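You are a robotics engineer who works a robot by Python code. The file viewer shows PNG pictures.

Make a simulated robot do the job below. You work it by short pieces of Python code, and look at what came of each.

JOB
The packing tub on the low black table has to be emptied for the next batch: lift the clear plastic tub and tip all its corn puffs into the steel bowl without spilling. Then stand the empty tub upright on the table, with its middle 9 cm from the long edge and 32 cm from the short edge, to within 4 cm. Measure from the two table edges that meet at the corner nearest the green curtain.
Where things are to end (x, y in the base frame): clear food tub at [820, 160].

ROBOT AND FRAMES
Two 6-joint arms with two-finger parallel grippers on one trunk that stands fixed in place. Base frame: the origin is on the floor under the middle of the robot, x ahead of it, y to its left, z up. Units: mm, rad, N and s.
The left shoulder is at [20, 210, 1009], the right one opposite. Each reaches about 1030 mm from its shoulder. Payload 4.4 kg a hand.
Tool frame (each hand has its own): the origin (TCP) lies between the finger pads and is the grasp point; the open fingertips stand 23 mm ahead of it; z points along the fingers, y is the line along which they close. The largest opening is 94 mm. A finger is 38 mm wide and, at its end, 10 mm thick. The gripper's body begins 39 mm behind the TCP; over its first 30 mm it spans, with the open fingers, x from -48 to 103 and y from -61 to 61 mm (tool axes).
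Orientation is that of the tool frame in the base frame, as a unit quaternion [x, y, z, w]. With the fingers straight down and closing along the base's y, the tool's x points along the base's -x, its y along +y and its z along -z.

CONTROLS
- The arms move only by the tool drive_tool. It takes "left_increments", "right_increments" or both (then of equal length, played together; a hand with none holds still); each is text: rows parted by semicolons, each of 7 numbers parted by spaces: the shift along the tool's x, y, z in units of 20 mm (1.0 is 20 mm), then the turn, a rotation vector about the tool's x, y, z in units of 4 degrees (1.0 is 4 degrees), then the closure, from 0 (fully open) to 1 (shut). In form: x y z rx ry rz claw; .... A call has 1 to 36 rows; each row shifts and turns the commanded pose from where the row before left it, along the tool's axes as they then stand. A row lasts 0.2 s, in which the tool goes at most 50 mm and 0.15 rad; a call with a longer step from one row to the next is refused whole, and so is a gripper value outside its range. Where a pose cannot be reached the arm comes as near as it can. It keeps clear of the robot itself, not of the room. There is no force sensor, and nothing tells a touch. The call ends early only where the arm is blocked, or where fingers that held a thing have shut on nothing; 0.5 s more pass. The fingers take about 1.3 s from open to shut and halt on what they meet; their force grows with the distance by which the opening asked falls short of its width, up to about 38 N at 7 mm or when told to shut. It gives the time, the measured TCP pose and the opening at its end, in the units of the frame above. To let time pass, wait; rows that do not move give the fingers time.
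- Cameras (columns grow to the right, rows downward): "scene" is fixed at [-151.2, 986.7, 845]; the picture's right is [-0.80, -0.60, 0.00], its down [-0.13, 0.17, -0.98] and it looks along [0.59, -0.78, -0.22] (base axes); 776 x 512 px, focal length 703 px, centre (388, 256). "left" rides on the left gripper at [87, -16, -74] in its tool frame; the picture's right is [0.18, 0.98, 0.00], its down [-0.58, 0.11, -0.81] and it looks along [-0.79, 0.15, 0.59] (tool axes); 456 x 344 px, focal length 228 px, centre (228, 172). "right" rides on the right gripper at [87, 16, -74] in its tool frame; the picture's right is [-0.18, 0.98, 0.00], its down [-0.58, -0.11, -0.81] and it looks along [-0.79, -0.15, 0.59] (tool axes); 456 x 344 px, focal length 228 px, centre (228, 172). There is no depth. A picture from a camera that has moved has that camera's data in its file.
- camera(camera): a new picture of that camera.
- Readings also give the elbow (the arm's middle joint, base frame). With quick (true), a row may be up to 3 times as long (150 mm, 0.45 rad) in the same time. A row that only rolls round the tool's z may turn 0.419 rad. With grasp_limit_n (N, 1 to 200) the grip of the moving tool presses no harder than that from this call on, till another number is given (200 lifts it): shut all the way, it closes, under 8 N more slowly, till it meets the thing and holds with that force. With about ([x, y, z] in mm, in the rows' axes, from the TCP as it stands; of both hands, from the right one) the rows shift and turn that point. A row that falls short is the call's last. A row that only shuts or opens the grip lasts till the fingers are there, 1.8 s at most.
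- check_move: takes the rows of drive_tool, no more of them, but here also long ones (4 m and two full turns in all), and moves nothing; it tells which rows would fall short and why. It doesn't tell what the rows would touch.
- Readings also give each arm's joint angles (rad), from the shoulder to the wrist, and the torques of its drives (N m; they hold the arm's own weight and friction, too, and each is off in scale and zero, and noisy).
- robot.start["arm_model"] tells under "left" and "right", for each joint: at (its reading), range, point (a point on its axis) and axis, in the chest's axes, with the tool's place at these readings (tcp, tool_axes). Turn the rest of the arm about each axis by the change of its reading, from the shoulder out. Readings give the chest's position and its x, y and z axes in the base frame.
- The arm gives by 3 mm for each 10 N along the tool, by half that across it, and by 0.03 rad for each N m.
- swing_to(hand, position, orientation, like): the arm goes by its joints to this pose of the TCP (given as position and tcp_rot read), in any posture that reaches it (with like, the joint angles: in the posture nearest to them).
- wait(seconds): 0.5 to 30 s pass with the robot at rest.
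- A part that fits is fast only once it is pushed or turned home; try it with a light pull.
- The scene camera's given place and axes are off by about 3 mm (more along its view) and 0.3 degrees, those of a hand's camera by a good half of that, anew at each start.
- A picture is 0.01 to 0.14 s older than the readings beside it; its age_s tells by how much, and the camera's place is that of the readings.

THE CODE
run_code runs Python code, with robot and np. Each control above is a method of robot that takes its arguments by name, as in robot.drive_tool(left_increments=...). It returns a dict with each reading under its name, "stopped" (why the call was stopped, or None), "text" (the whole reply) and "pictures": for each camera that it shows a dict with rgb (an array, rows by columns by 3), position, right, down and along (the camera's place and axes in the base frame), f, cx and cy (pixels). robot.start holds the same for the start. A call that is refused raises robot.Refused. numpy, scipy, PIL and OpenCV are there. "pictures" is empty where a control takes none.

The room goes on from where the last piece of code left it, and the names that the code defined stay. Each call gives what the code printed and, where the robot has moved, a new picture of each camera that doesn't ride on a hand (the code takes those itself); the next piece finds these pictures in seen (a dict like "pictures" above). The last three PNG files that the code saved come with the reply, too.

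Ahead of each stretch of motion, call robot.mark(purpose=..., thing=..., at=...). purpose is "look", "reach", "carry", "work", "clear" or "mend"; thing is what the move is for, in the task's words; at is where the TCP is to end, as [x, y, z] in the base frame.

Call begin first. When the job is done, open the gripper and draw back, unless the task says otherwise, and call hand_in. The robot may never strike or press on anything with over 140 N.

Request:
begin()

```text
The code runs in /workdir/runs/start0.
time: 0.0
left_position: [656.4, 332.0, 762.8]
left_tcp_rot: [-0.001, 1.0, -0.001, 0.0]
left_finger_gap: 93.8
left_joint angles: [0.129, 0.901, 0.0, 1.73, -0.675, 0.572, 0.456]
left_joint torques: [-10.95, -37.33, 0.99, -9.85, -0.41, -0.37, 0.36]
left_elbow: [408.2, 345.1, 1234.0]
right_position: [667.1, -223.6, 737.5]
right_tcp_rot: [0.0, 1.0, 0.0, 0.001]
right_finger_gap: 94.1
right_joint angles: [-0.01, 0.998, 0.0, 1.723, -0.726, 0.543, 0.661]
right_joint torques: [-10.12, -36.55, -1.59, -8.13, -0.22, -0.62, -0.18]
right_elbow: [434.4, -279.4, 1218.7]
chest position: [-1.0, 0.4, 1008.4]
chest axes: [[1.0, 0.0, 0.0], [0.0, 1.0, 0.0], [0.0, 0.0, 1.0]]
at 0 s; pictures: scene
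```

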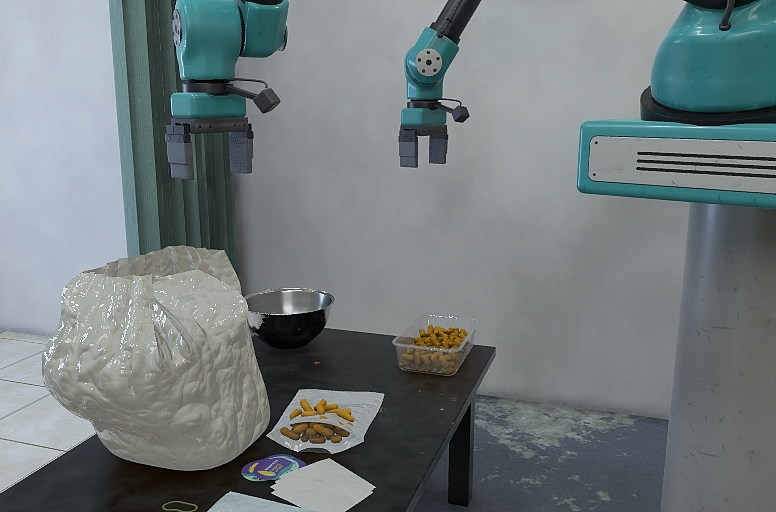

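```python
from PIL import Image
import json
print(robot.start.keys())
print(robot.start["arm_model"])
P={}
for c in ["scene","left","right"]:
    r=robot.camera(camera=c)
    p=r["pictures"][c]; P[c]=p
    print(c,{k:v for k,v in p.items() if k!="rgb"})
    im=Image.fromarray(p["rgb"]); im.resize((im.width*2,im.height*2),Image.LANCZOS).save(f"{c}0.png")
```

```text
dict_keys(['stopped', 'text', 'time', 'left_position', 'left_tcp_rot', 'left_finger_gap', 'left_joint angles', 'left_joint torques', 'left_elbow', 'right_position', 'right_tcp_rot', 'right_finger_gap', 'right_joint angles', 'right_joint torques', 'right_elbow', 'chest position', 'chest axes', 'pictures', 'arm_model'])
{'left': {'at': [0.12898, 0.89989, 0.0, 1.7291, -0.67579, 0.57212, 0.45553], 'range': [[-2.25147, 2.25147], [-1.46608, 2.05949], [0.0, 0.0], [0.03491, 2.56563], [-2.86234, 2.86234], [-2.00713, 2.00713], [-3.00197, 3.00197]], 'point': [[20.0, 148.4, -167.7], [20.0, 209.6, 0.0], [129.0, 252.8, 77.1], [408.5, 345.6, 225.6], [501.6, 328.4, 143.3], [655.2, 331.5, -68.4], [655.2, 331.4, -138.4]], 'axis': [[0.0, 0.3429, 0.9394], [-0.1286, 0.9316, -0.3401], [0.0, 0.0, 0.0], [-0.1286, 0.9316, -0.3401], [-0.4864, 0.2396, 0.8403], [0.4402, 0.8979, -0.0012], [-0.0003, 0.0015, 1.0]], 'slides': [False, False, False, False, False, False, False], 'tcp': [655.2, 331.3, -245.4], 'tool_axes': [[-1.0, 0.0003, -0.0003], [0.0003, 1.0, -0.0015], [0.0003, -0.0015, -1.0]]}, 'right': {'at': [-0.01117, 0.99903, 0.0, 1.72316, -0.72623, 0.54262, 0.66218], 'range': [[-2.25147, 2.25147], [-1.46608, 2.05949], [0.0, 0.0], [0.03491, 2.56563], [-2.86234, 2.86234], [-2.00713, 2.00713], [-3.00197, 3.00197]], 'point': [[20.0, -148.4, -167.7], [20.0, -209.6, 0.0], [138.0, -234.4, 71.7], [435.4, -280.2, 206.9], [521.1, -247.9, 121.2],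 [667.1, -223.6, -94.6], [667.1, -223.6, -164.6]], 'axis': [[0.0, 0.3429, -0.9394], [-0.0112, 0.9393, 0.3429], [0.0, 0.0, 0.0], [-0.0112, 0.9393, 0.3429], [0.4071, 0.3175, -0.8565], [-0.6149, 0.7886, 0.0001], [-0.0001, 0.0, -1.0]], 'slides': [False, False, False, False, False, False, False], 'tcp': [667.1, -223.6, -271.6], 'tool_axes': [[-1.0, 0.0, 0.0001], [0.0, 1.0, 0.0], [-0.0001, 0.0, -1.0]]}}
scene {'position': array([-151.2,  986.7,  845. ]), 'right': array([-0.799 , -0.6013,  0.    ]), 'down': array([-0.1301,  0.1729, -0.9763]), 'along': array([ 0.5871, -0.7801, -0.2163]), 'f': 703.4, 'cx': 388.0, 'cy': 256.0, 'age_s': 0.045}
left {'position': array([569.3, 315.8, 837.6]), 'right': array([-0.1837,  0.983 , -0.0014]), 'down': array([0.5814, 0.1098, 0.8062]), 'along': array([ 0.7926,  0.1472, -0.5917]), 'f': 228.2, 'cx': 228.0, 'cy': 172.0, 'age_s': 0.032}
right {'position': array([ 580.2, -207.5,  812.4]), 'right': array([ 1.837e-01,  9.830e-01, -2.000e-04]), 'down': array([ 0.5817, -0.1085,  0.8061]), 'along': array([ 0.7924, -0.1481, -0.5918]), 'f': 228.2, 'cx': 228.0, 'cy': 172.0, 'age_s': 0.016}
at 0 s; pictures: scene0.png, left0.png, right0.png
```

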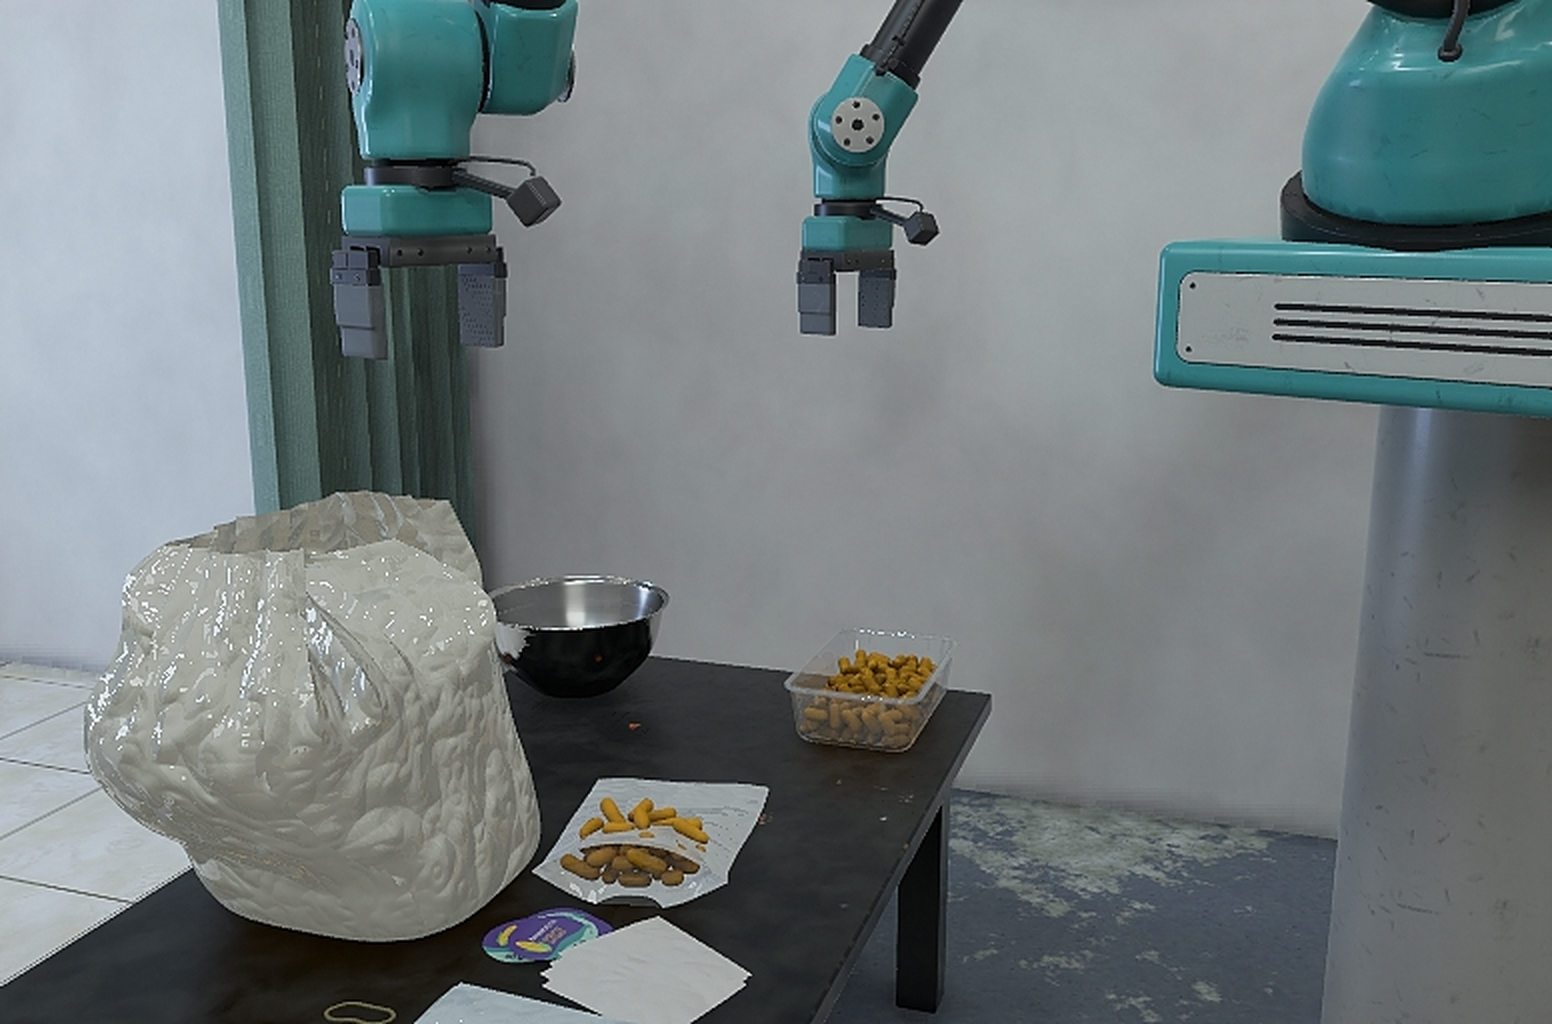

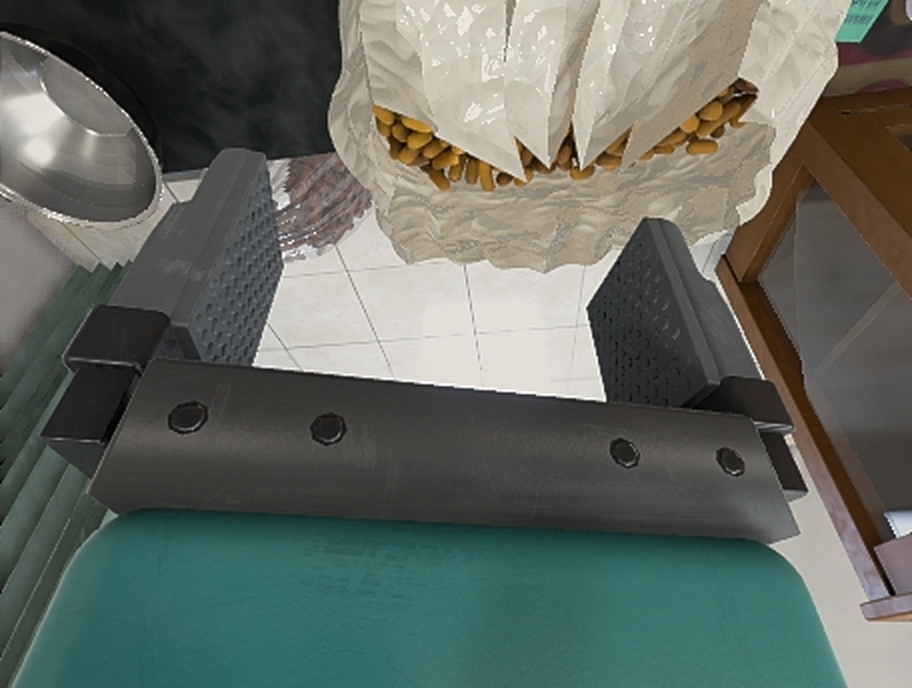

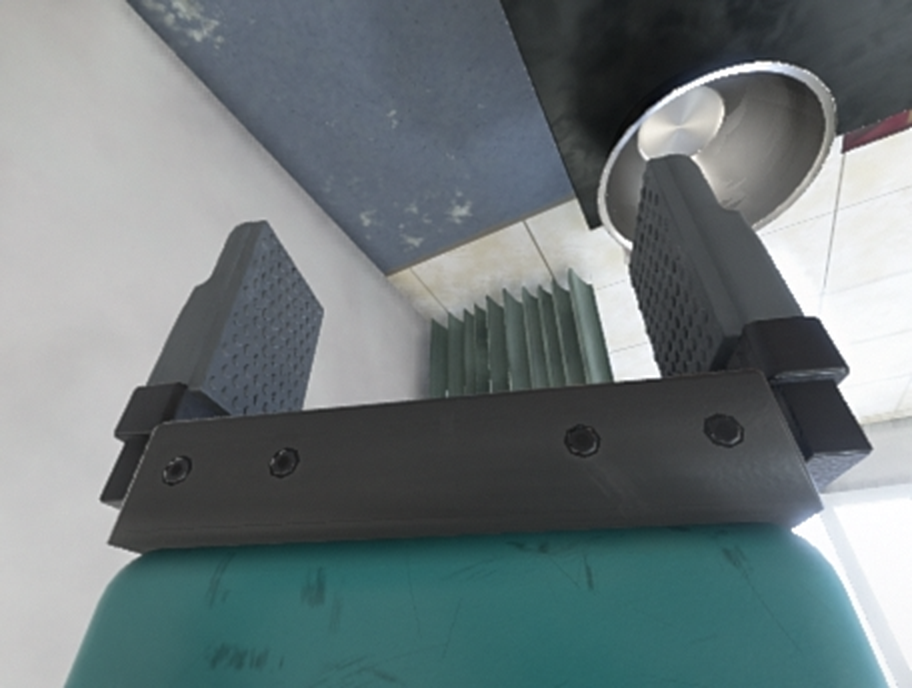

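```python
def ray(p,u,v):
    d=p["along"]+p["right"]*(u-p["cx"])/p["f"]+p["down"]*(v-p["cy"])/p["f"]
    return np.array(p["position"],float), d/np.linalg.norm(d)
def onz(p,u,v,z):
    o,d=ray(p,u,v); return o+d*(z-o[2])/d[2]
def proj(p,X):
    X=np.asarray(X,float)-p["position"]
    w=X@p["along"]
    return np.stack([p["cx"]+p["f"]*(X@p["right"])/w, p["cy"]+p["f"]*(X@p["down"])/w],-1)
def tri(*a):
    A=np.zeros((3,3));b=np.zeros(3)
    for p,u,v in a:
        o,d=ray(p,u,v);M=np.eye(3)-np.outer(d,d);A+=M;b+=M@o
    X=np.linalg.solve(A,b)
    return X,[proj(p,X)-[u,v] for p,u,v in a]
def crop(p,box,s,name):
    im=Image.fromarray(p["rgb"]).crop(box); im.resize((im.width*s,im.height*s),Image.BICUBIC).save(name)
np.set_printoptions(precision=3,suppress=True)
S=P["scene"]
crop(S,(380,300,510,390),10,"a.png")
crop(S,(230,270,350,360),10,"b.png")
crop(S,(380,330,520,512),6,"c.png")
print("leg foot",onz(S,468,506,0),onz(S,448,503,0))
for z in (400,420,440,450,460):
    print(z,onz(S,495.5,347,z),onz(S,408,512,z),onz(S,326,328,z),onz(S,0,493,z),onz(P["right"],295.5,115,z),onz(P["right"],250,0,z),onz(P["right"],456,54,z))
```

```text
leg foot [ 523.829 -193.939    0.   ] [ 564.028 -178.007    0.   ]
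400 [ 430.899 -116.856  400.   ] [251.303 415.079 400.   ] [755.322 -11.559 400.   ] [651.881 668.272 400.   ] [ 944.889 -119.236  400.   ] [ 707.994 -197.719  400.   ] [856.195 156.383 400.   ]
420 [404.738 -67.258 420.   ] [233.213 440.77  420.   ] [714.58   33.306 420.   ] [615.787 682.584 420.   ] [ 927.202 -123.517  420.   ] [ 701.797 -198.193  420.   ] [842.81  138.736 420.   ]
440 [378.576 -17.66  440.   ] [215.123 466.461 440.   ] [673.837  78.172 440.   ] [579.693 696.895 440.   ] [ 909.516 -127.797  440.   ] [ 695.599 -198.668  440.   ] [829.425 121.089 440.   ]
450 [365.495   7.139 450.   ] [206.078 479.306 450.   ] [653.466 100.605 450.   ] [561.647 704.051 450.   ] [ 900.673 -129.937  450.   ] [ 692.5   -198.905  450.   ] [822.733 112.265 450.   ]
460 [352.414  31.938 460.   ] [197.033 492.152 460.   ] [633.095 123.037 460.   ] [543.6   711.206 460.   ] [ 891.83  -132.078  460.   ] [ 689.401 -199.142  460.   ] [816.04  103.442 460.   ]
at 0 s; pictures: a.png, b.png, c.png
```

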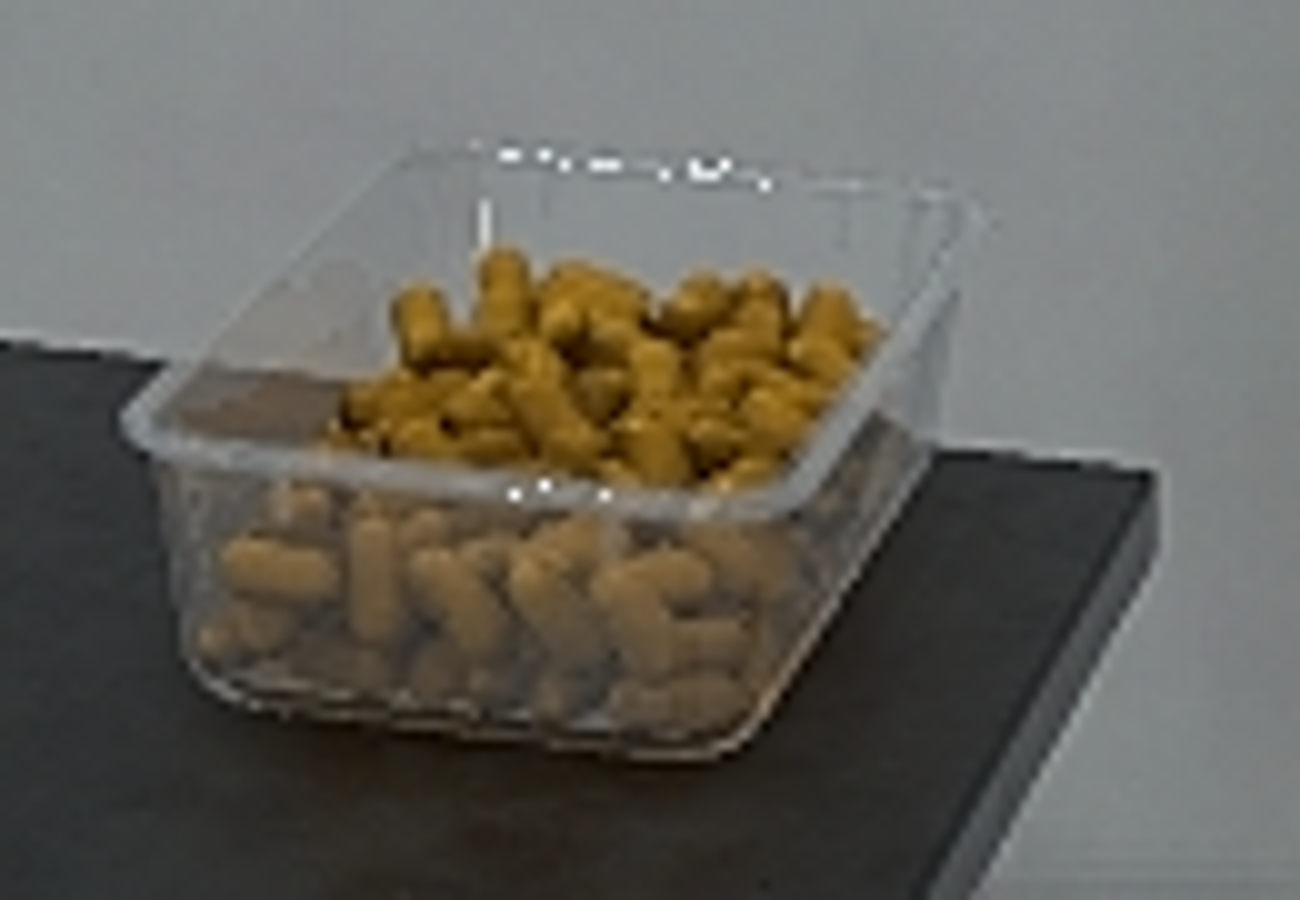

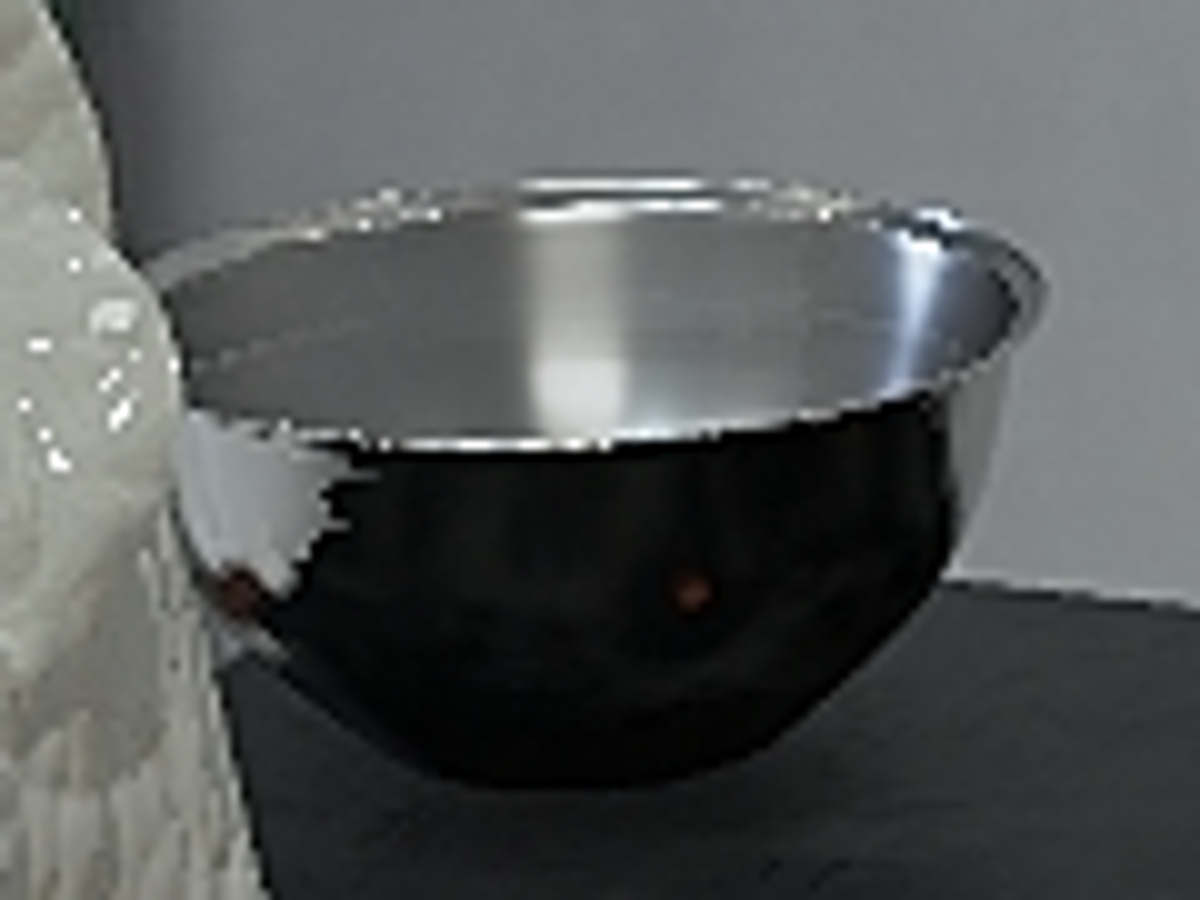

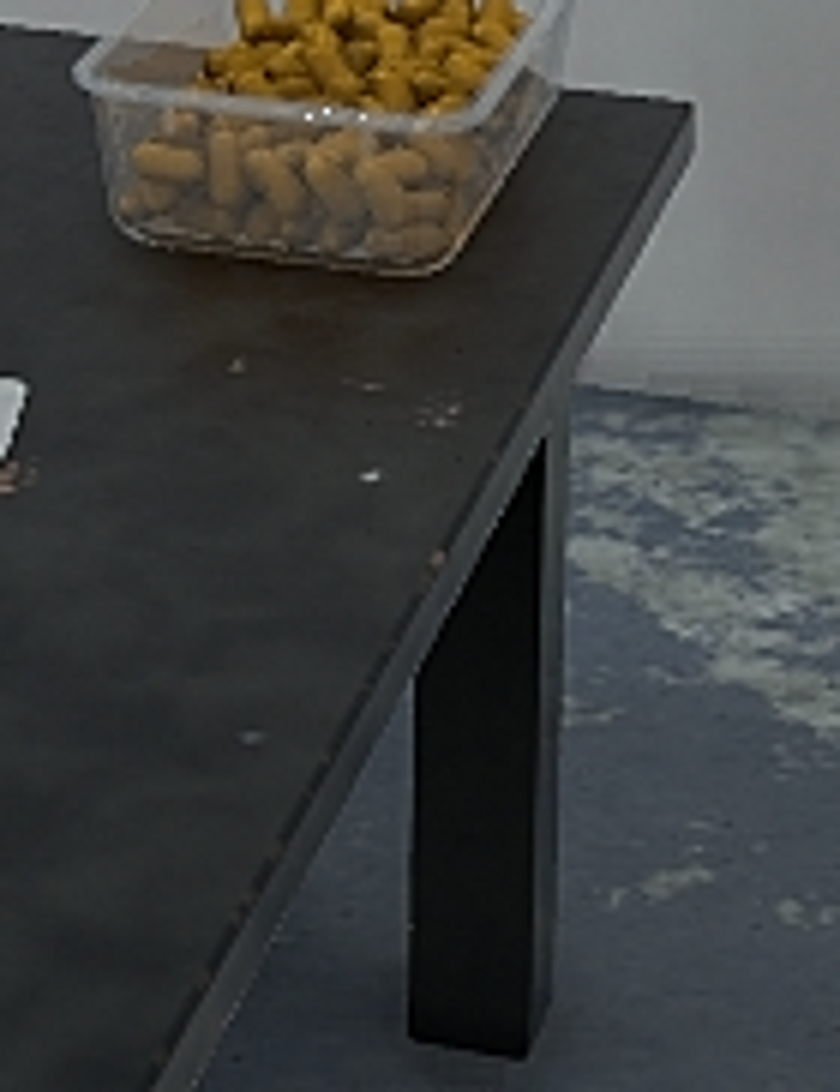

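```python
from scipy.optimize import least_squares
R_=P["right"];L_=P["left"]
crop(R_,(240,0,456,140),6,"a.png")
crop(L_,(0,0,200,140),6,"b.png")
for z in (300,320,340,350,360):
    print(z,onz(S,495.5,347,z),onz(S,406,512,z),onz(S,326,328,z),onz(S,0,493,z),onz(P["right"],295.5,115,z),onz(P["right"],250,0,z),onz(P["right"],456,54,z),onz(L_,83,87,z),onz(L_,167,76,z))
```

```text
300 [ 561.708 -364.846  300.   ] [343.92  288.255 300.   ] [ 959.035 -235.887  300.   ] [832.348 596.716 300.   ] [1033.319  -97.834  300.   ] [ 738.982 -195.347  300.   ] [923.119 244.619 300.   ] [987.242   3.109 300.   ] [914.295 222.343 300.   ]
320 [ 535.546 -315.248  320.   ] [325.75  313.886 320.   ] [ 918.293 -191.022  320.   ] [796.255 611.027 320.   ] [1015.633 -102.114  320.   ] [ 732.785 -195.821  320.   ] [909.734 226.972 320.   ] [971.694  14.742 320.   ] [901.46 225.82 320.  ]
340 [ 509.385 -265.65   340.   ] [307.581 339.517 340.   ] [ 877.55  -146.156  340.   ] [760.161 625.338 340.   ] [ 997.947 -106.395  340.   ] [ 726.587 -196.296  340.   ] [896.349 209.324 340.   ] [956.145  26.375 340.   ] [888.626 229.296 340.   ]
350 [ 496.304 -240.851  350.   ] [298.496 352.333 350.   ] [ 857.179 -123.723  350.   ] [742.114 632.494 350.   ] [ 989.104 -108.535  350.   ] [ 723.488 -196.533  350.   ] [889.657 200.501 350.   ] [948.371  32.191 350.   ] [882.208 231.035 350.   ]
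360 [ 483.223 -216.052  360.   ] [289.411 365.148 360.   ] [ 836.807 -101.291  360.   ] [724.068 639.65  360.   ] [ 980.261 -110.675  360.   ] [ 720.389 -196.77   360.   ] [882.964 191.677 360.   ] [940.597  38.008 360.   ] [875.791 232.773 360.   ]
at 0 s; pictures: a.png, b.png
```

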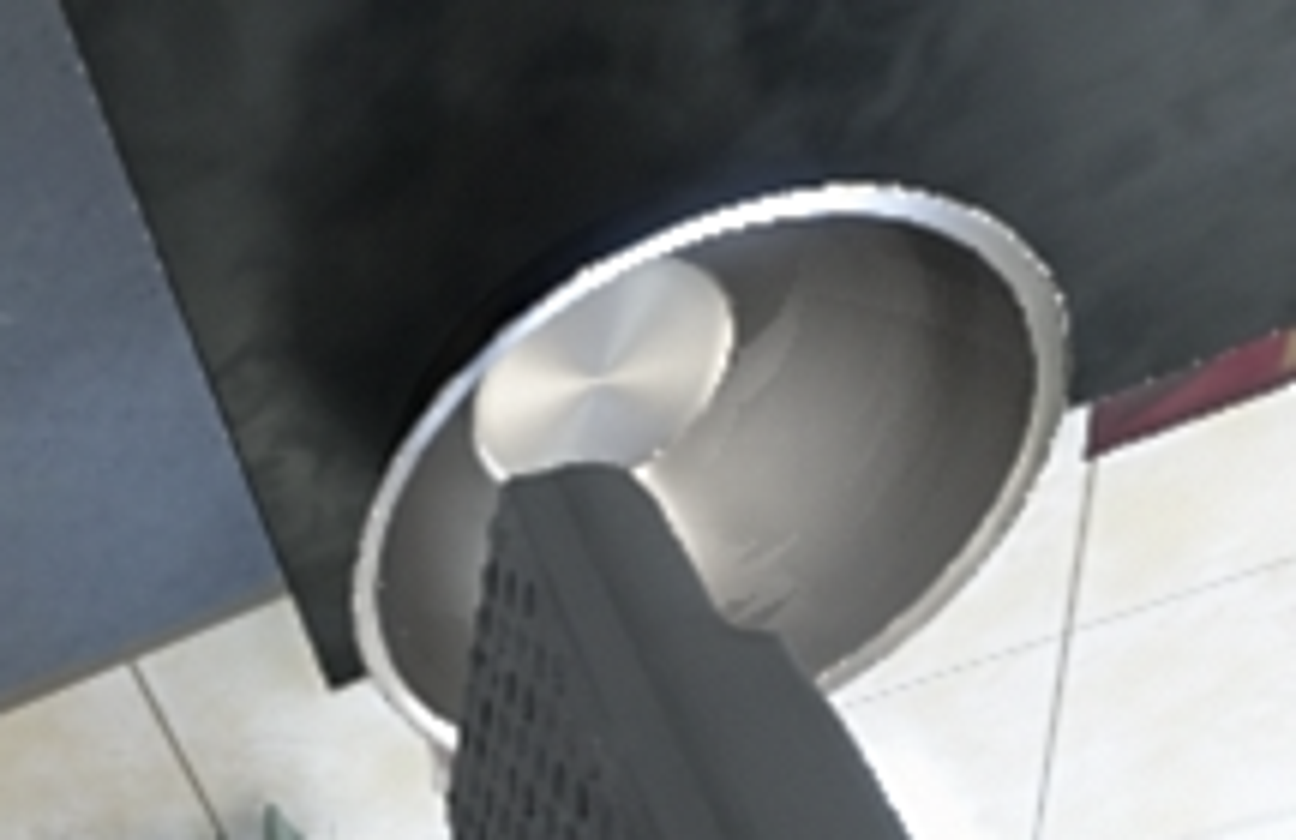

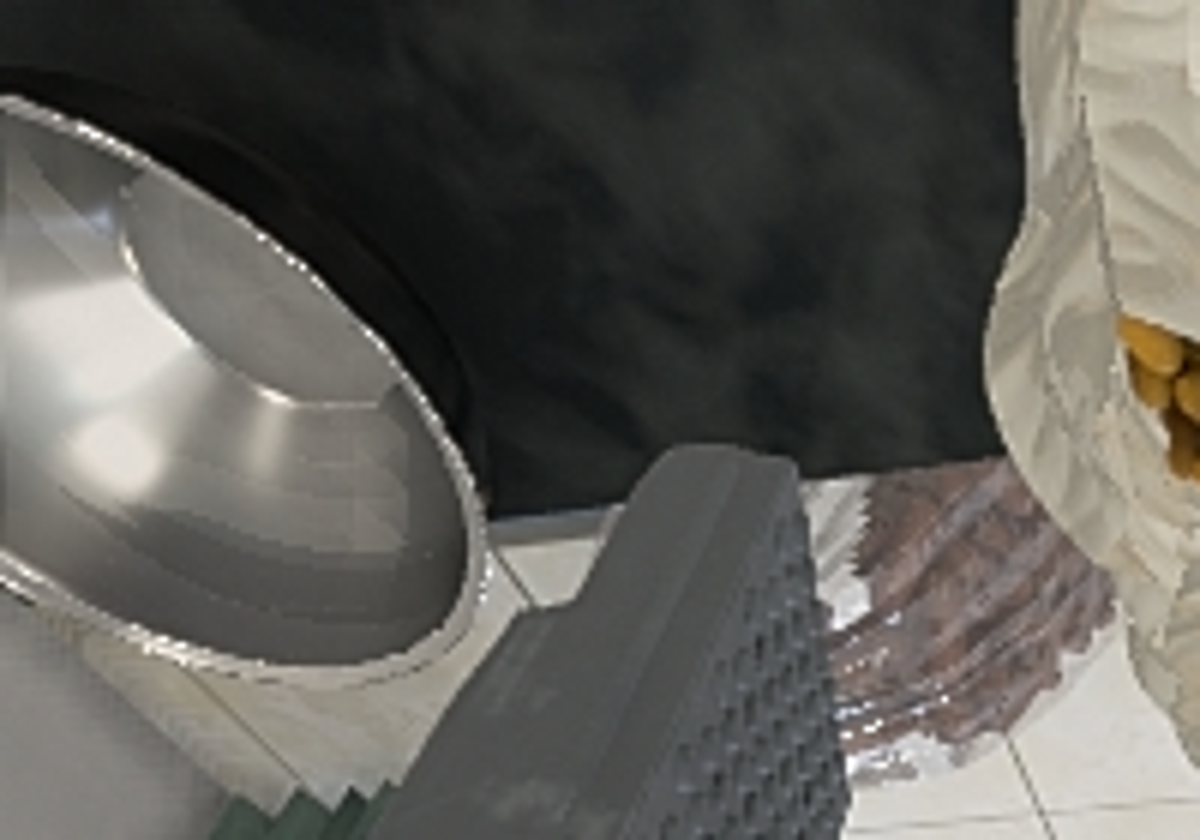

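```python
def cp(pts,x0,y0,s): return [(x0+a/s,y0+b/s) for a,b in pts]
# table fit: params z, corner x,y, angle, width
def res_t(q):
    z,cx,cy,a,w=q
    e1=np.array([np.cos(a),np.sin(a)]);e2=np.array([-np.sin(a),np.cos(a)]);c=np.array([cx,cy])
    r=[]
    for p,u,v in [(S,495.5,347.2),(S,380,334),(S,326,328),(S,350,330.8),(R_,295.3,114.8),(R_,250,0)]:
        r.append(((onz(p,u,v,z)[:2]-c)@e2)*(0.3 if p is S else 1))
    for p,u,v in [(S,0,493),(S,96,434),(R_,295.3,114.8),(R_,456,54),(R_,419,68),(L_,83,86.5),(L_,167,76)]:
        r.append(((onz(p,u,v,z)[:2]-c)@e1)*(0.5 if p is S else 1))
    for p,u,v in [(S,495.5,347.2),(S,405,512)]:
        r.append(((onz(p,u,v,z)[:2]-c)@e1+w))
    return r
ft=least_squares(res_t,[340,1000,-106,0.3,510]);print(ft.x,np.degrees(ft.x[3]),ft.fun)
rimS=cp([(150,268),(300,215),(600,180),(850,195),(1000,240),(1047,290),(1000,360),(800,425),(520,450),(300,440)],230,270,10)
rimR=cp([(860,180),(1000,215),(1070,330),(1040,500),(900,650),(440,752),(370,670),(352,590),(400,450),(500,330),(700,215)],240,0,6)
rimL=cp([(10,92),(150,155),(300,258),(420,390),(487,540),(460,640),(330,687),(150,660),(10,595)],0,0,6)
def res_b(q):
    r=[]
    for p,pts in [(S,rimS),(R_,rimR),(L_,rimL)]:
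        t=np.linspace(0,2*np.pi,2000)
        C=proj(p,np.stack([q[0]+q[3]*np.cos(t),q[1]+q[3]*np.sin(t),q[2]+0*t],1))
        for uv in pts: r.append(np.linalg.norm(C-uv,axis=1).min())
    return r
fb=least_squares(res_b,[850,-20,440,110],diff_step=1e-3);print(fb.x,fb.fun)
print("bowl bottom",onz(R_,240+595/6,383/6,ft.x[0]+2))
zt=ft.x[0]
a=ft.x[3];e1=np.array([np.cos(a),np.sin(a)]);e2=np.array([-np.sin(a),np.cos(a)])
print("target",ft.x[1:3]-90*e1+320*e2)
for h in (55,65,75):
    print(h,[onz(S,u,v,zt+h) for u,v in cp([(105,428),(785,520),(1000,200),(420,138)],380,300,10)])
print([onz(S,u,v,zt) for u,v in cp([(185,700),(735,770),(940,450)],380,300,10)])
```

```text
[ 339.767  998.92  -106.681    0.316  515.821] 18.133781455956527 [ 0.558 -0.114 -0.115  0.146  0.279 -0.421  0.639  0.035 -1.527  1.089
  0.594 -0.374 -0.118  1.01  -1.01 ]
[871.275 -21.793 434.587 100.552] [0.326 0.085 0.013 0.084 0.462 0.949 0.041 0.31  0.267 0.624 0.153 0.084
 0.537 1.433 0.639 0.914 0.419 0.205 0.094 0.307 0.428 0.269 0.319 0.355
 0.335 0.655 0.905 0.62  0.745 0.763]
bowl bottom [873.099 -22.824 341.767]
target [813.794 169.414]
55 [array([608.429, -30.542, 394.767]), array([478.995, -65.342, 394.767]), array([ 543.425, -257.204,  394.767]), array([ 665.359, -220.335,  394.767])]
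65 [array([591.557,  -7.948, 404.767]), array([464.998, -41.975, 404.767]), array([ 527.997, -229.576,  404.767]), array([ 647.222, -193.526,  404.767])]
75 [array([574.685,  14.646, 414.767]), array([451.001, -18.608, 414.767]), array([ 512.568, -201.948,  414.767]), array([ 629.086, -166.716,  414.767])]
[array([596.254, -39.948, 339.767]), array([493.505, -73.547, 339.767]), array([ 551.946, -249.868,  339.767])]
at 0 s; pictures: none, as the robot has not moved
```

```python
import cv2
zt=340
print("bag foot",[onz(S,u,v,zt)[:2] for u,v in [(112,455),(150,467),(195,471),(230,461),(255,442),(268,428)]])
for z in (380,420,460,500,550,600):
    print(z,[onz(L_,u,v,z)[:2].round() for u,v in [(170,0),(171,33),(164,60),(168,78),(185,97),(195,128),(270,135)]])
crop(S,(30,230,290,490),4,"a.png")
crop(L_,(150,0,456,150),4,"b.png")
def rrect(L,W,r,n=12):
    pts=[]
    for (sx,sy,a0) in [(1,1,0),(-1,1,90),(-1,-1,180),(1,-1,270)]:
        for t in np.radians(np.linspace(a0,a0+90,n)):
            pts.append([sx*(L/2-r)+r*np.cos(t),sy*(W/2-r)+r*np.sin(t)])
    pts.append(pts[0]);return np.array(pts)
def ring(c,a,L,W,r,z):
    p=rrect(L,W,r);Rm=np.array([[np.cos(a),-np.sin(a)],[np.sin(a),np.cos(a)]])
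    p=p@Rm.T+c;return np.c_[p,np.full(len(p),z)]
def dpoly(C,uv):
    A=C[:-1];B=C[1:];d=B-A;t=np.clip(((uv-A)*d).sum(1)/((d*d).sum(1)+1e-12),0,1)
    return np.linalg.norm(A+t[:,None]*d-uv,axis=1).min()
tr=cp([(120,415),(165,365),(250,290),(330,215),(400,155),(450,143),(600,158),(850,182),(950,193),(985,215),(950,285),(880,380),(820,465),(770,503),(700,506),(500,480),(300,455),(160,438)],380,300,10)
tb=cp([(195,675),(240,708),(400,730),(560,750),(690,762),(740,745),(800,660),(870,555),(925,470)],380,300,10)
def res_tub(q):
    cx,cy,a,L,W,h,ins=q
    C=proj(S,ring([cx,cy],a,L,W,18,zt+h));B=proj(S,ring([cx,cy],a,L-2*ins,W-2*ins,14,zt))
    return [dpoly(C,np.array(x)) for x in tr]+[dpoly(B,np.array(x)) for x in tb]
fu=least_squares(res_tub,[571,-139,np.radians(108),195,130,57,12]);print(fu.x,np.degrees(fu.x[2]),fu.fun)
def overlay(p,box,s,curves,name):
    im=np.array(Image.fromarray(p["rgb"]).crop(box).resize(((box[2]-box[0])*s,(box[3]-box[1])*s),Image.BICUBIC))
    for C in curves:
        uv=((proj(p,C)-box[:2])*s).astype(np.int32);cv2.polylines(im,[uv],False,(255,0,0),1)
    Image.fromarray(im).save(name)
cx,cy,a,L,W,h,ins=fu.x
overlay(S,(380,300,510,390),10,[ring([cx,cy],a,L,W,18,zt+h),ring([cx,cy],a,L-2*ins,W-2*ins,14,zt)],"c.png")
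```

```text
bag foot [array([734.517, 478.89 ]), array([660.53 , 466.209]), array([600.897, 435.046]), array([583.518, 387.11 ]), array([597.87 , 326.067]), array([616.343, 281.702])]
380 [array([722., 245.]), array([774., 246.]), array([828., 231.]), array([867., 238.]), array([909., 276.]), array([1002.,  306.]), array([990., 512.])]
420 [array([709., 251.]), array([756., 252.]), array([806., 239.]), array([841., 245.]), array([879., 280.]), array([965., 307.]), array([953., 495.])]
460 [array([696., 257.]), array([738., 258.]), array([783., 246.]), array([815., 252.]), array([850., 283.]), array([927., 308.]), array([917., 478.])]
500 [array([682., 264.]), array([720., 264.]), array([760., 253.]), array([789., 259.]), array([820., 287.]), array([889., 309.]), array([880., 461.])]
550 [array([666., 271.]), array([698., 272.]), array([732., 263.]), array([757., 267.]), array([783., 291.]), array([842., 310.]), array([834., 439.])]
600 [array([649., 279.]), array([676., 280.]), array([704., 272.]), array([724., 276.]), array([746., 295.]), array([794., 311.]), array([788., 418.])]
[ 572.85  -140.228    1.872  201.224  132.108   55.577   11.604] 107.26002930187715 [0.225 0.27  0.141 0.207 0.237 0.156 0.063 0.148 0.189 0.697 0.045 0.137
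 0.431 0.249 0.056 0.315 0.397 0.233 0.081 0.209 0.268 0.135 0.007 0.149
 0.14  0.418 0.429]
at 0 s; pictures: a.png, b.png, c.png
```

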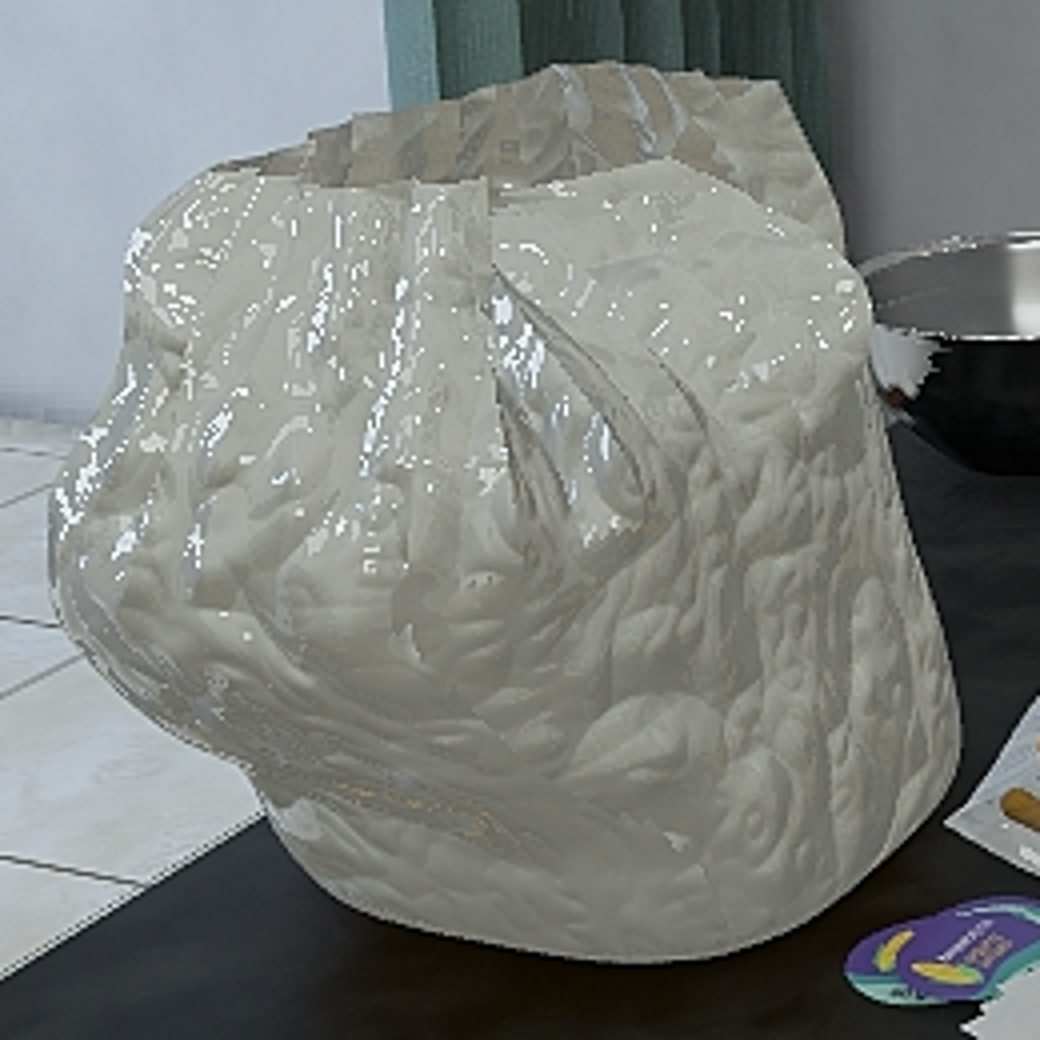

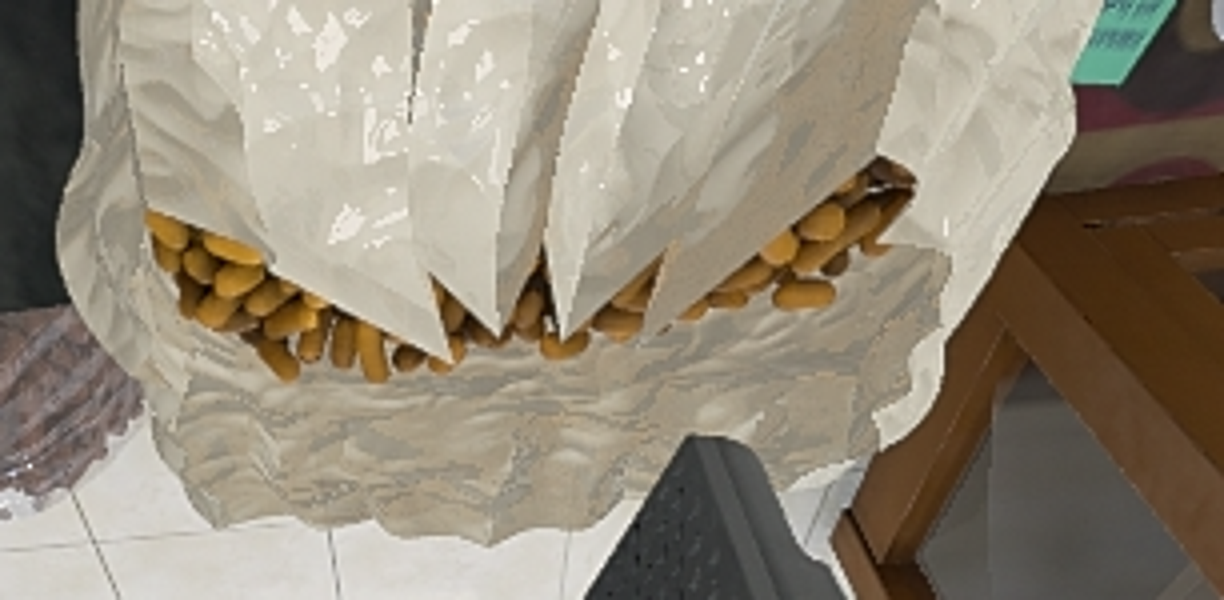

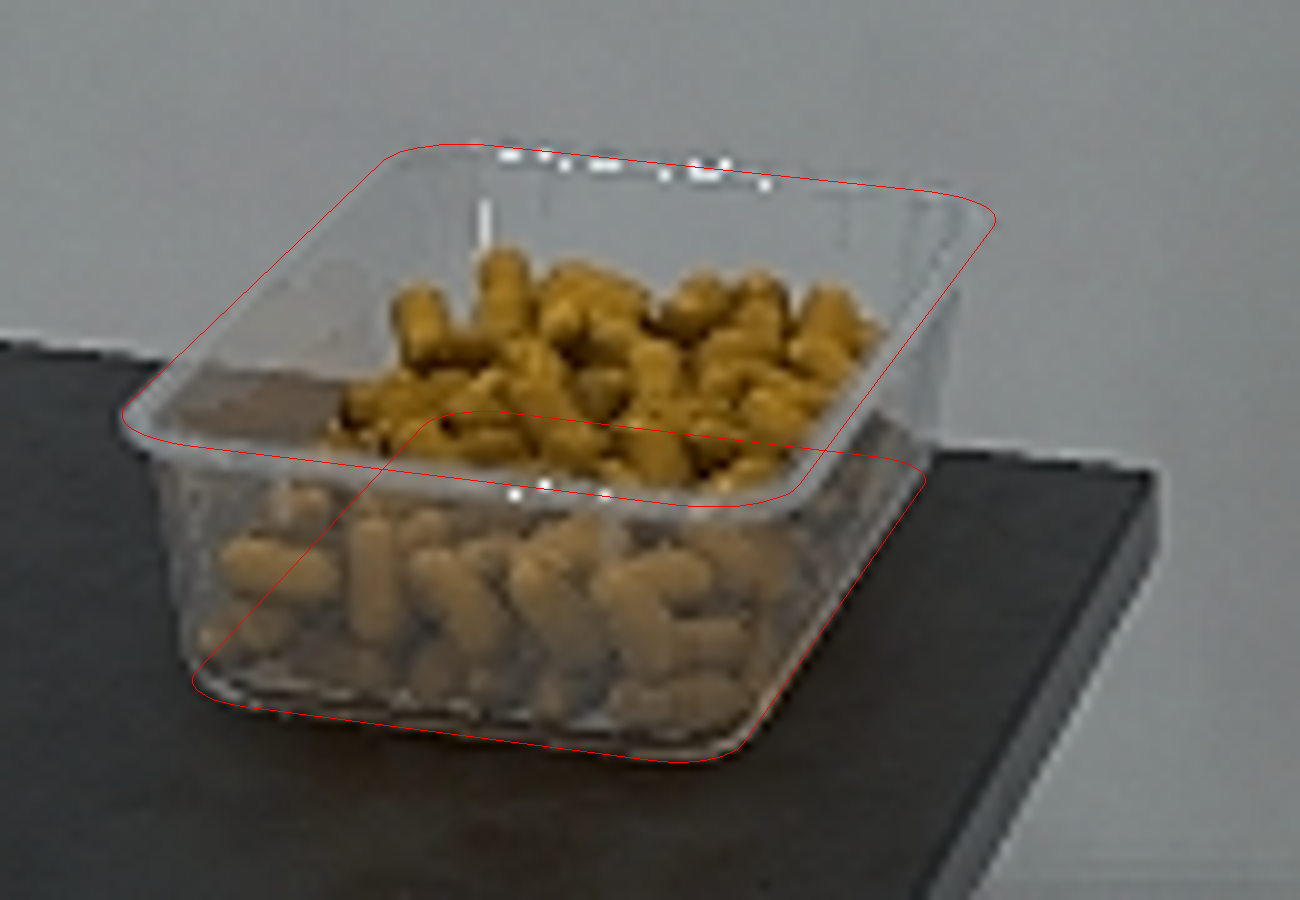

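```python
from scipy.spatial.transform import Rotation as Rot, Slerp, RotationSpline
from scipy.interpolate import PchipInterpolator, CubicSpline
AM=robot.start["arm_model"]["left"];CH=np.array([0,0,1008.6])
def fk(q,am=AM):
    Rm=np.eye(3);t=np.zeros(3);pts=[]
    for i in range(7):
        p=np.array(am["point"][i]);ax=np.array(am["axis"][i])
        pts.append(Rm@p+t+CH)
        if i==2: continue
        Ri=Rot.from_rotvec(ax/np.linalg.norm(ax)*(q[i]-am["at"][i])).as_matrix()
        t=t+Rm@(p-Ri@p);Rm=Rm@Ri
    return Rm@np.array(am["tcp"])+t+CH, Rm@np.array(am["tool_axes"]).T, pts
IDX=[0,1,3,4,5,6]
def ik(p,Rm,q0):
    def f(x):
        q=np.zeros(7);q[IDX]=x;pp,RR,_=fk(q)
        return np.r_[pp-p,200*Rot.from_matrix(RR@Rm.T).as_rotvec()]
    lo=np.array(AM["range"])[IDX,0];hi=np.array(AM["range"])[IDX,1]
    s=least_squares(f,np.clip(np.array(q0)[IDX],lo+1e-3,hi-1e-3),bounds=(lo,hi))
    q=np.zeros(7);q[IDX]=s.x;return q,np.linalg.norm(s.fun)
SH=np.array([20,209.6,1008.6])
def Rz(d):return Rot.from_euler('z',d,degrees=True).as_matrix()
def Ry(d):return Rot.from_euler('y',d,degrees=True).as_matrix()
def Rx(d):return Rot.from_euler('x',d,degrees=True).as_matrix()
def T(Rm,p):
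    M=np.eye(4);M[:3,:3]=Rm;M[:3,3]=p;return M
inv=np.linalg.inv
# tub frame: origin bottom centre, X = away from hand, Y left, Z up
TL,TW,TH=201,132,56.5
Ttub0=T(Rz(107.3-180),[573,-140,340])
def grasp(beta=15,draft=5,shift=0,depth=20):
    R0=np.array([[0,-1,0],[-1,0,0],[0,0,-1.]]).T  # tool x = -Y(right), y=-X, z=-Z
    Rm=Ry(-draft)@Rx(beta)@R0
    p=np.array([-TL/2+3.5,-shift,TH])+Rm[:,2]*(depth-23)
    return T(Rm,p)
G=grasp();print(G)
q0=np.array(robot.start["left_joint angles"])
Tg=Ttub0@G;qg,e=ik(Tg[:3,3],Tg[:3,:3],q0);print(Tg,qg,e)
BC=np.array([872,-22.])
def tubpts():
    out=[]
    for f in np.linspace(0,1,7):
        ins=11.6-5.6*f; r=ring([0,0],0,TL-2*ins,TW-2*ins,14,TH*f)
        out.append(dens(r))
    out.append(dens(ring([0,0],0,TL,TW,18,TH)))
    return np.vstack(out)
def dens(r,s=5):
    return np.vstack([np.linspace(a,b,max(2,int(np.linalg.norm(b-a)/s)+1))[:-1] for a,b in zip(r[:-1],r[1:])])
TP=tubpts()
prof=dens(np.array([[0,340],[42,340],[65,358],[82,383],[91,410],[94,435],[101,435.]]),2)
def app(M,X):return X@M[:3,:3].T+M[:3,3]
def dbowl(X):
    rz=np.c_[np.linalg.norm(X[:,:2]-BC,axis=1),X[:,2]]
    return np.linalg.norm(rz[:,None]-prof[None],axis=2).min()
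CORN=np.array([TL/2-10,-(TW/2-10),TH])
def pourT(th,psi,al,dd,dl,z):
    Rm=Rz(psi)@Ry(th)@Rz(al)
    c=np.r_[BC,z]+Rz(psi)@[dd,-dl,0]
    return T(Rm,c-Rm@CORN)
q=qg
for k in [(0,-103,30,20,20,510),(20,-103,30,20,20,490),(35,-103,30,20,20,475),(50,-107,30,15,20,465),(65,-115,30,5,20,458),(80,-125,30,-5,18,452),(100,-138,32,-15,15,448),(120,-150,35,-20,12,448),(135,-155,35,-20,12,448)]:
    Tt=pourT(*k);M=Tt@G;q,e=ik(M[:3,3],M[:3,:3],q);w=M[:3,3]-177*M[:3,2]
    print(k,M[:3,3].round(),w.round(),round(np.linalg.norm(w-SH)),q.round(2),round(e,1),"clear",round(dbowl(app(Tt,TP))))
for z in (460,340):
    Tt=T(Rz(6),[816,158,z]);M=Tt@G;q,e=ik(M[:3,3],M[:3,:3],qg);w=M[:3,3]-177*M[:3,2]
    print(M[:3,3].round(),w.round(),round(np.linalg.norm(w-SH)),q.round(2),round(e,1),"clear",round(dbowl(app(Tt,TP))))
```

```text
[[  0.023  -0.996   0.084 -97.253]
 [ -0.966   0.      0.259  -0.776]
 [ -0.258  -0.087  -0.962  59.387]
 [  0.      0.      0.      1.   ]]
[[ -0.916  -0.296   0.272 543.338]
 [ -0.309   0.951  -0.003 -47.378]
 [ -0.258  -0.087  -0.962 399.387]
 [  0.      0.      0.      1.   ]] [-0.206  1.764  0.     1.211  1.447 -0.388 -1.009] 3.704111541867354e-13
(0, -103, 30, 20, 20, 510) [846. 159. 513.] [798. 160. 683.] 845 [ 0.17  1.88  0.    0.12  2.76 -0.83 -2.84] 1.6 clear 19
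(20, -103, 30, 20, 20, 490) [843. 147. 558.] [782.  91. 714.] 825 [ 0.04  1.71  0.    0.43  2.19 -0.79 -2.36] 0.0 clear 23
(35, -103, 30, 20, 20, 475) [838. 124. 586.] [768.  31. 720.] 821 [-0.06  1.71  0.    0.45  1.88 -0.95 -2.15] 0.0 clear 25
(50, -107, 30, 15, 20, 465) [840.  98. 613.] [754. -19. 714.] 824 [-0.15  1.75  0.    0.42  1.64 -1.08 -2.1 ] 0.0 clear 32
(65, -115, 30, 5, 20, 458) [843.  72. 632.] [733. -52. 695.] 822 [-0.21  1.78  0.    0.44  1.36 -1.15 -2.05] 0.0 clear 36
(80, -125, 30, -5, 18, 452) [840.  44. 640.] [704. -68. 660.] 817 [-0.26  1.81  0.    0.52  1.03 -1.22 -1.94] 0.0 clear 33
(100, -138, 32, -15, 15, 448) [811.  15. 633.] [657. -62. 592.] 808 [-0.27  1.88  0.    0.67  0.58 -1.45 -1.73] 0.0 clear 38
(120, -150, 35, -20, 12, 448) [770.   5. 607.] [625. -25. 510.] 819 [-0.2   2.    0.    0.67  0.14 -1.72 -1.61] 0.0 clear 55
(135, -155, 35, -20, 12, 448) [738.  -2. 577.] [618.  -7. 447.] 849 [-0.14  2.06  0.    0.7  -0.14 -1.91 -1.66] 20.1 clear 50
[719. 147. 519.] [709. 100. 690.] 767 [ 0.07  1.57  0.    0.9   2.22 -0.8  -0.83] 0.0 clear 40
[719. 147. 399.] [709. 100. 570.] 825 [ 0.14  1.88  0.    0.46  2.28 -0.85 -1.  ] 0.0 clear 31
at 0 s; pictures: none, as the robot has not moved
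```

```python
for k in [(120,-155,30,-25,10,452),(125,-160,30,-25,10,455),(125,-170,30,-25,10,455),(130,-170,30,-25,10,460),(130,-180,25,-25,10,460),(135,-180,25,-25,10,465)]:
    Tt=pourT(*k);M=Tt@G;q,e=ik(M[:3,3],M[:3,:3],[-0.2,2,0,0.67,0.14,-1.72,-1.61]);w=M[:3,3]-177*M[:3,2]
    print(k,M[:3,3].round(),w.round(),round(np.linalg.norm(w-SH)),q.round(2),round(e,1),"clear",round(dbowl(app(Tt,TP))))
Tpre=Tg@T(np.eye(3),[0,0,-75])
qp,e=ik(Tpre[:3,3],Tpre[:3,:3],qg);print(Tpre,qp,e)
for s in np.linspace(0,1,11):
    p,Rm,pts=fk(q0+(qp-q0)*s);print(p.round(),Rm[:,2].round(2),Rm[:,0].round(2),pts[3].round())
```

```text
(120, -155, 30, -25, 10, 452) [783.  -2. 615.] [633. -19. 521.] 816 [-0.19  1.97  0.    0.71  0.07 -1.67 -1.65] 0.0 clear 53
(125, -160, 30, -25, 10, 455) [772.   1. 609.] [630.  -0. 503.] 819 [-0.16  1.99  0.    0.72 -0.07 -1.74 -1.63] 0.0 clear 54
(125, -170, 30, -25, 10, 455) [777.  18. 609.] [637.  41. 503.] 815 [-0.09  1.95  0.    0.8  -0.27 -1.74 -1.53] 0.0 clear 54
(130, -170, 30, -25, 10, 460) [764.  16. 604.] [634.  41. 487.] 823 [-0.08  2.    0.    0.74 -0.32 -1.8  -1.55] 0.0 clear 57
(130, -180, 25, -25, 10, 460) [770.  17. 606.] [644.  65. 492.] 822 [-0.03  1.97  0.    0.79 -0.48 -1.77 -1.54] 0.0 clear 51
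(135, -180, 25, -25, 10, 465) [758.  17. 600.] [642.  65. 475.] 832 [-0.02  2.02  0.    0.7  -0.52 -1.83 -1.55] 0.0 clear 54
[[ -0.916  -0.296   0.272 522.927]
 [ -0.309   0.951  -0.003 -47.122]
 [ -0.258  -0.087  -0.962 471.556]
 [  0.      0.      0.      1.   ]] [-0.283  1.613  0.     1.445  1.334 -0.412 -0.804] 3.2808281583423026e-13
[655. 331. 762.] [-0. -0. -1.] [-1. -0.  0.] [ 409.  345. 1234.]
[658. 274. 729.] [ 0.02 -0.14 -0.99] [-1.    0.   -0.02] [ 428.  322. 1212.]
[659. 219. 698.] [ 0.06 -0.25 -0.97] [-1.   -0.02 -0.06] [ 444.  297. 1190.]
[657. 168. 669.] [ 0.11 -0.32 -0.94] [-0.99 -0.05 -0.1 ] [ 458.  270. 1167.]
[653. 122. 641.] [ 0.16 -0.37 -0.92] [-0.99 -0.1  -0.14] [ 469.  242. 1143.]
[645.  80. 613.] [ 0.22 -0.37 -0.9 ] [-0.97 -0.15 -0.17] [ 476.  213. 1119.]
[632.  45. 584.] [ 0.27 -0.35 -0.9 ] [-0.96 -0.2  -0.21] [ 481.  183. 1095.]
[615.  14. 555.] [ 0.3  -0.3  -0.91] [-0.94 -0.24 -0.23] [ 482.  153. 1071.]
[591. -11. 526.] [ 0.32 -0.22 -0.92] [-0.93 -0.28 -0.25] [ 480.  124. 1046.]
[560. -31. 498.] [ 0.31 -0.12 -0.94] [-0.92 -0.3  -0.26] [ 475.   95. 1021.]
[523. -47. 472.] [ 0.27 -0.   -0.96] [-0.92 -0.31 -0.26] [467.  67. 996.]
at 0 s; pictures: none, as the robot has not moved
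```

```python
robot.mark(purpose="reach",thing="clear plastic tub",at=Tg[:3,3].round().tolist())
r=robot.swing_to(hand="left",position=Tpre[:3,3].round(1).tolist(),orientation=Rot.from_matrix(Tpre[:3,:3]).as_quat().tolist(),like=qp.tolist())
print(r["text"])
def pose(r):return T(Rot.from_quat(r["left_tcp_rot"]).as_matrix(),r["left_position"])
def cam(c):return robot.camera(camera=c)["pictures"][c]
L1=cam("left")
rim=ring([0,0],0,TL,TW,18,TH);bot=ring([0,0],0,TL-23,TW-23,14,0)
overlay(L1,(0,0,456,344),3,[app(Ttub0,dens(rim)),app(Ttub0,dens(bot))],"a.png")
crop(L1,(0,0,456,344),3,"b.png")
```

```text
time: 3.8
left_position: [524.2, -47.1, 472.6]
left_tcp_rot: [-0.155, 0.978, -0.024, 0.137]
left_finger_gap: 93.8
left_joint angles: [-0.284, 1.614, 0.0, 1.445, 1.323, -0.412, -0.792]
left_joint torques: [-10.23, -38.03, 1.33, -6.03, 0.51, -0.45, 0.25]
left_elbow: [461.7, 66.9, 998.5]
right_position: [667.0, -223.6, 737.5]
right_tcp_rot: [0.0, 1.0, 0.0, 0.001]
right_finger_gap: 94.1
right_joint angles: [-0.01, 0.998, 0.0, 1.723, -0.726, 0.543, 0.663]
right_joint torques: [-10.81, -36.01, -2.5, -7.22, -0.14, -0.58, -0.12]
right_elbow: [434.4, -279.4, 1218.7]
chest position: [-1.0, 0.4, 1008.4]
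chest axes: [[1.0, 0.0, 0.0], [0.0, 1.0, 0.0], [0.0, 0.0, 1.0]]
at 4 s; pictures: scene, a.png, b.png
```

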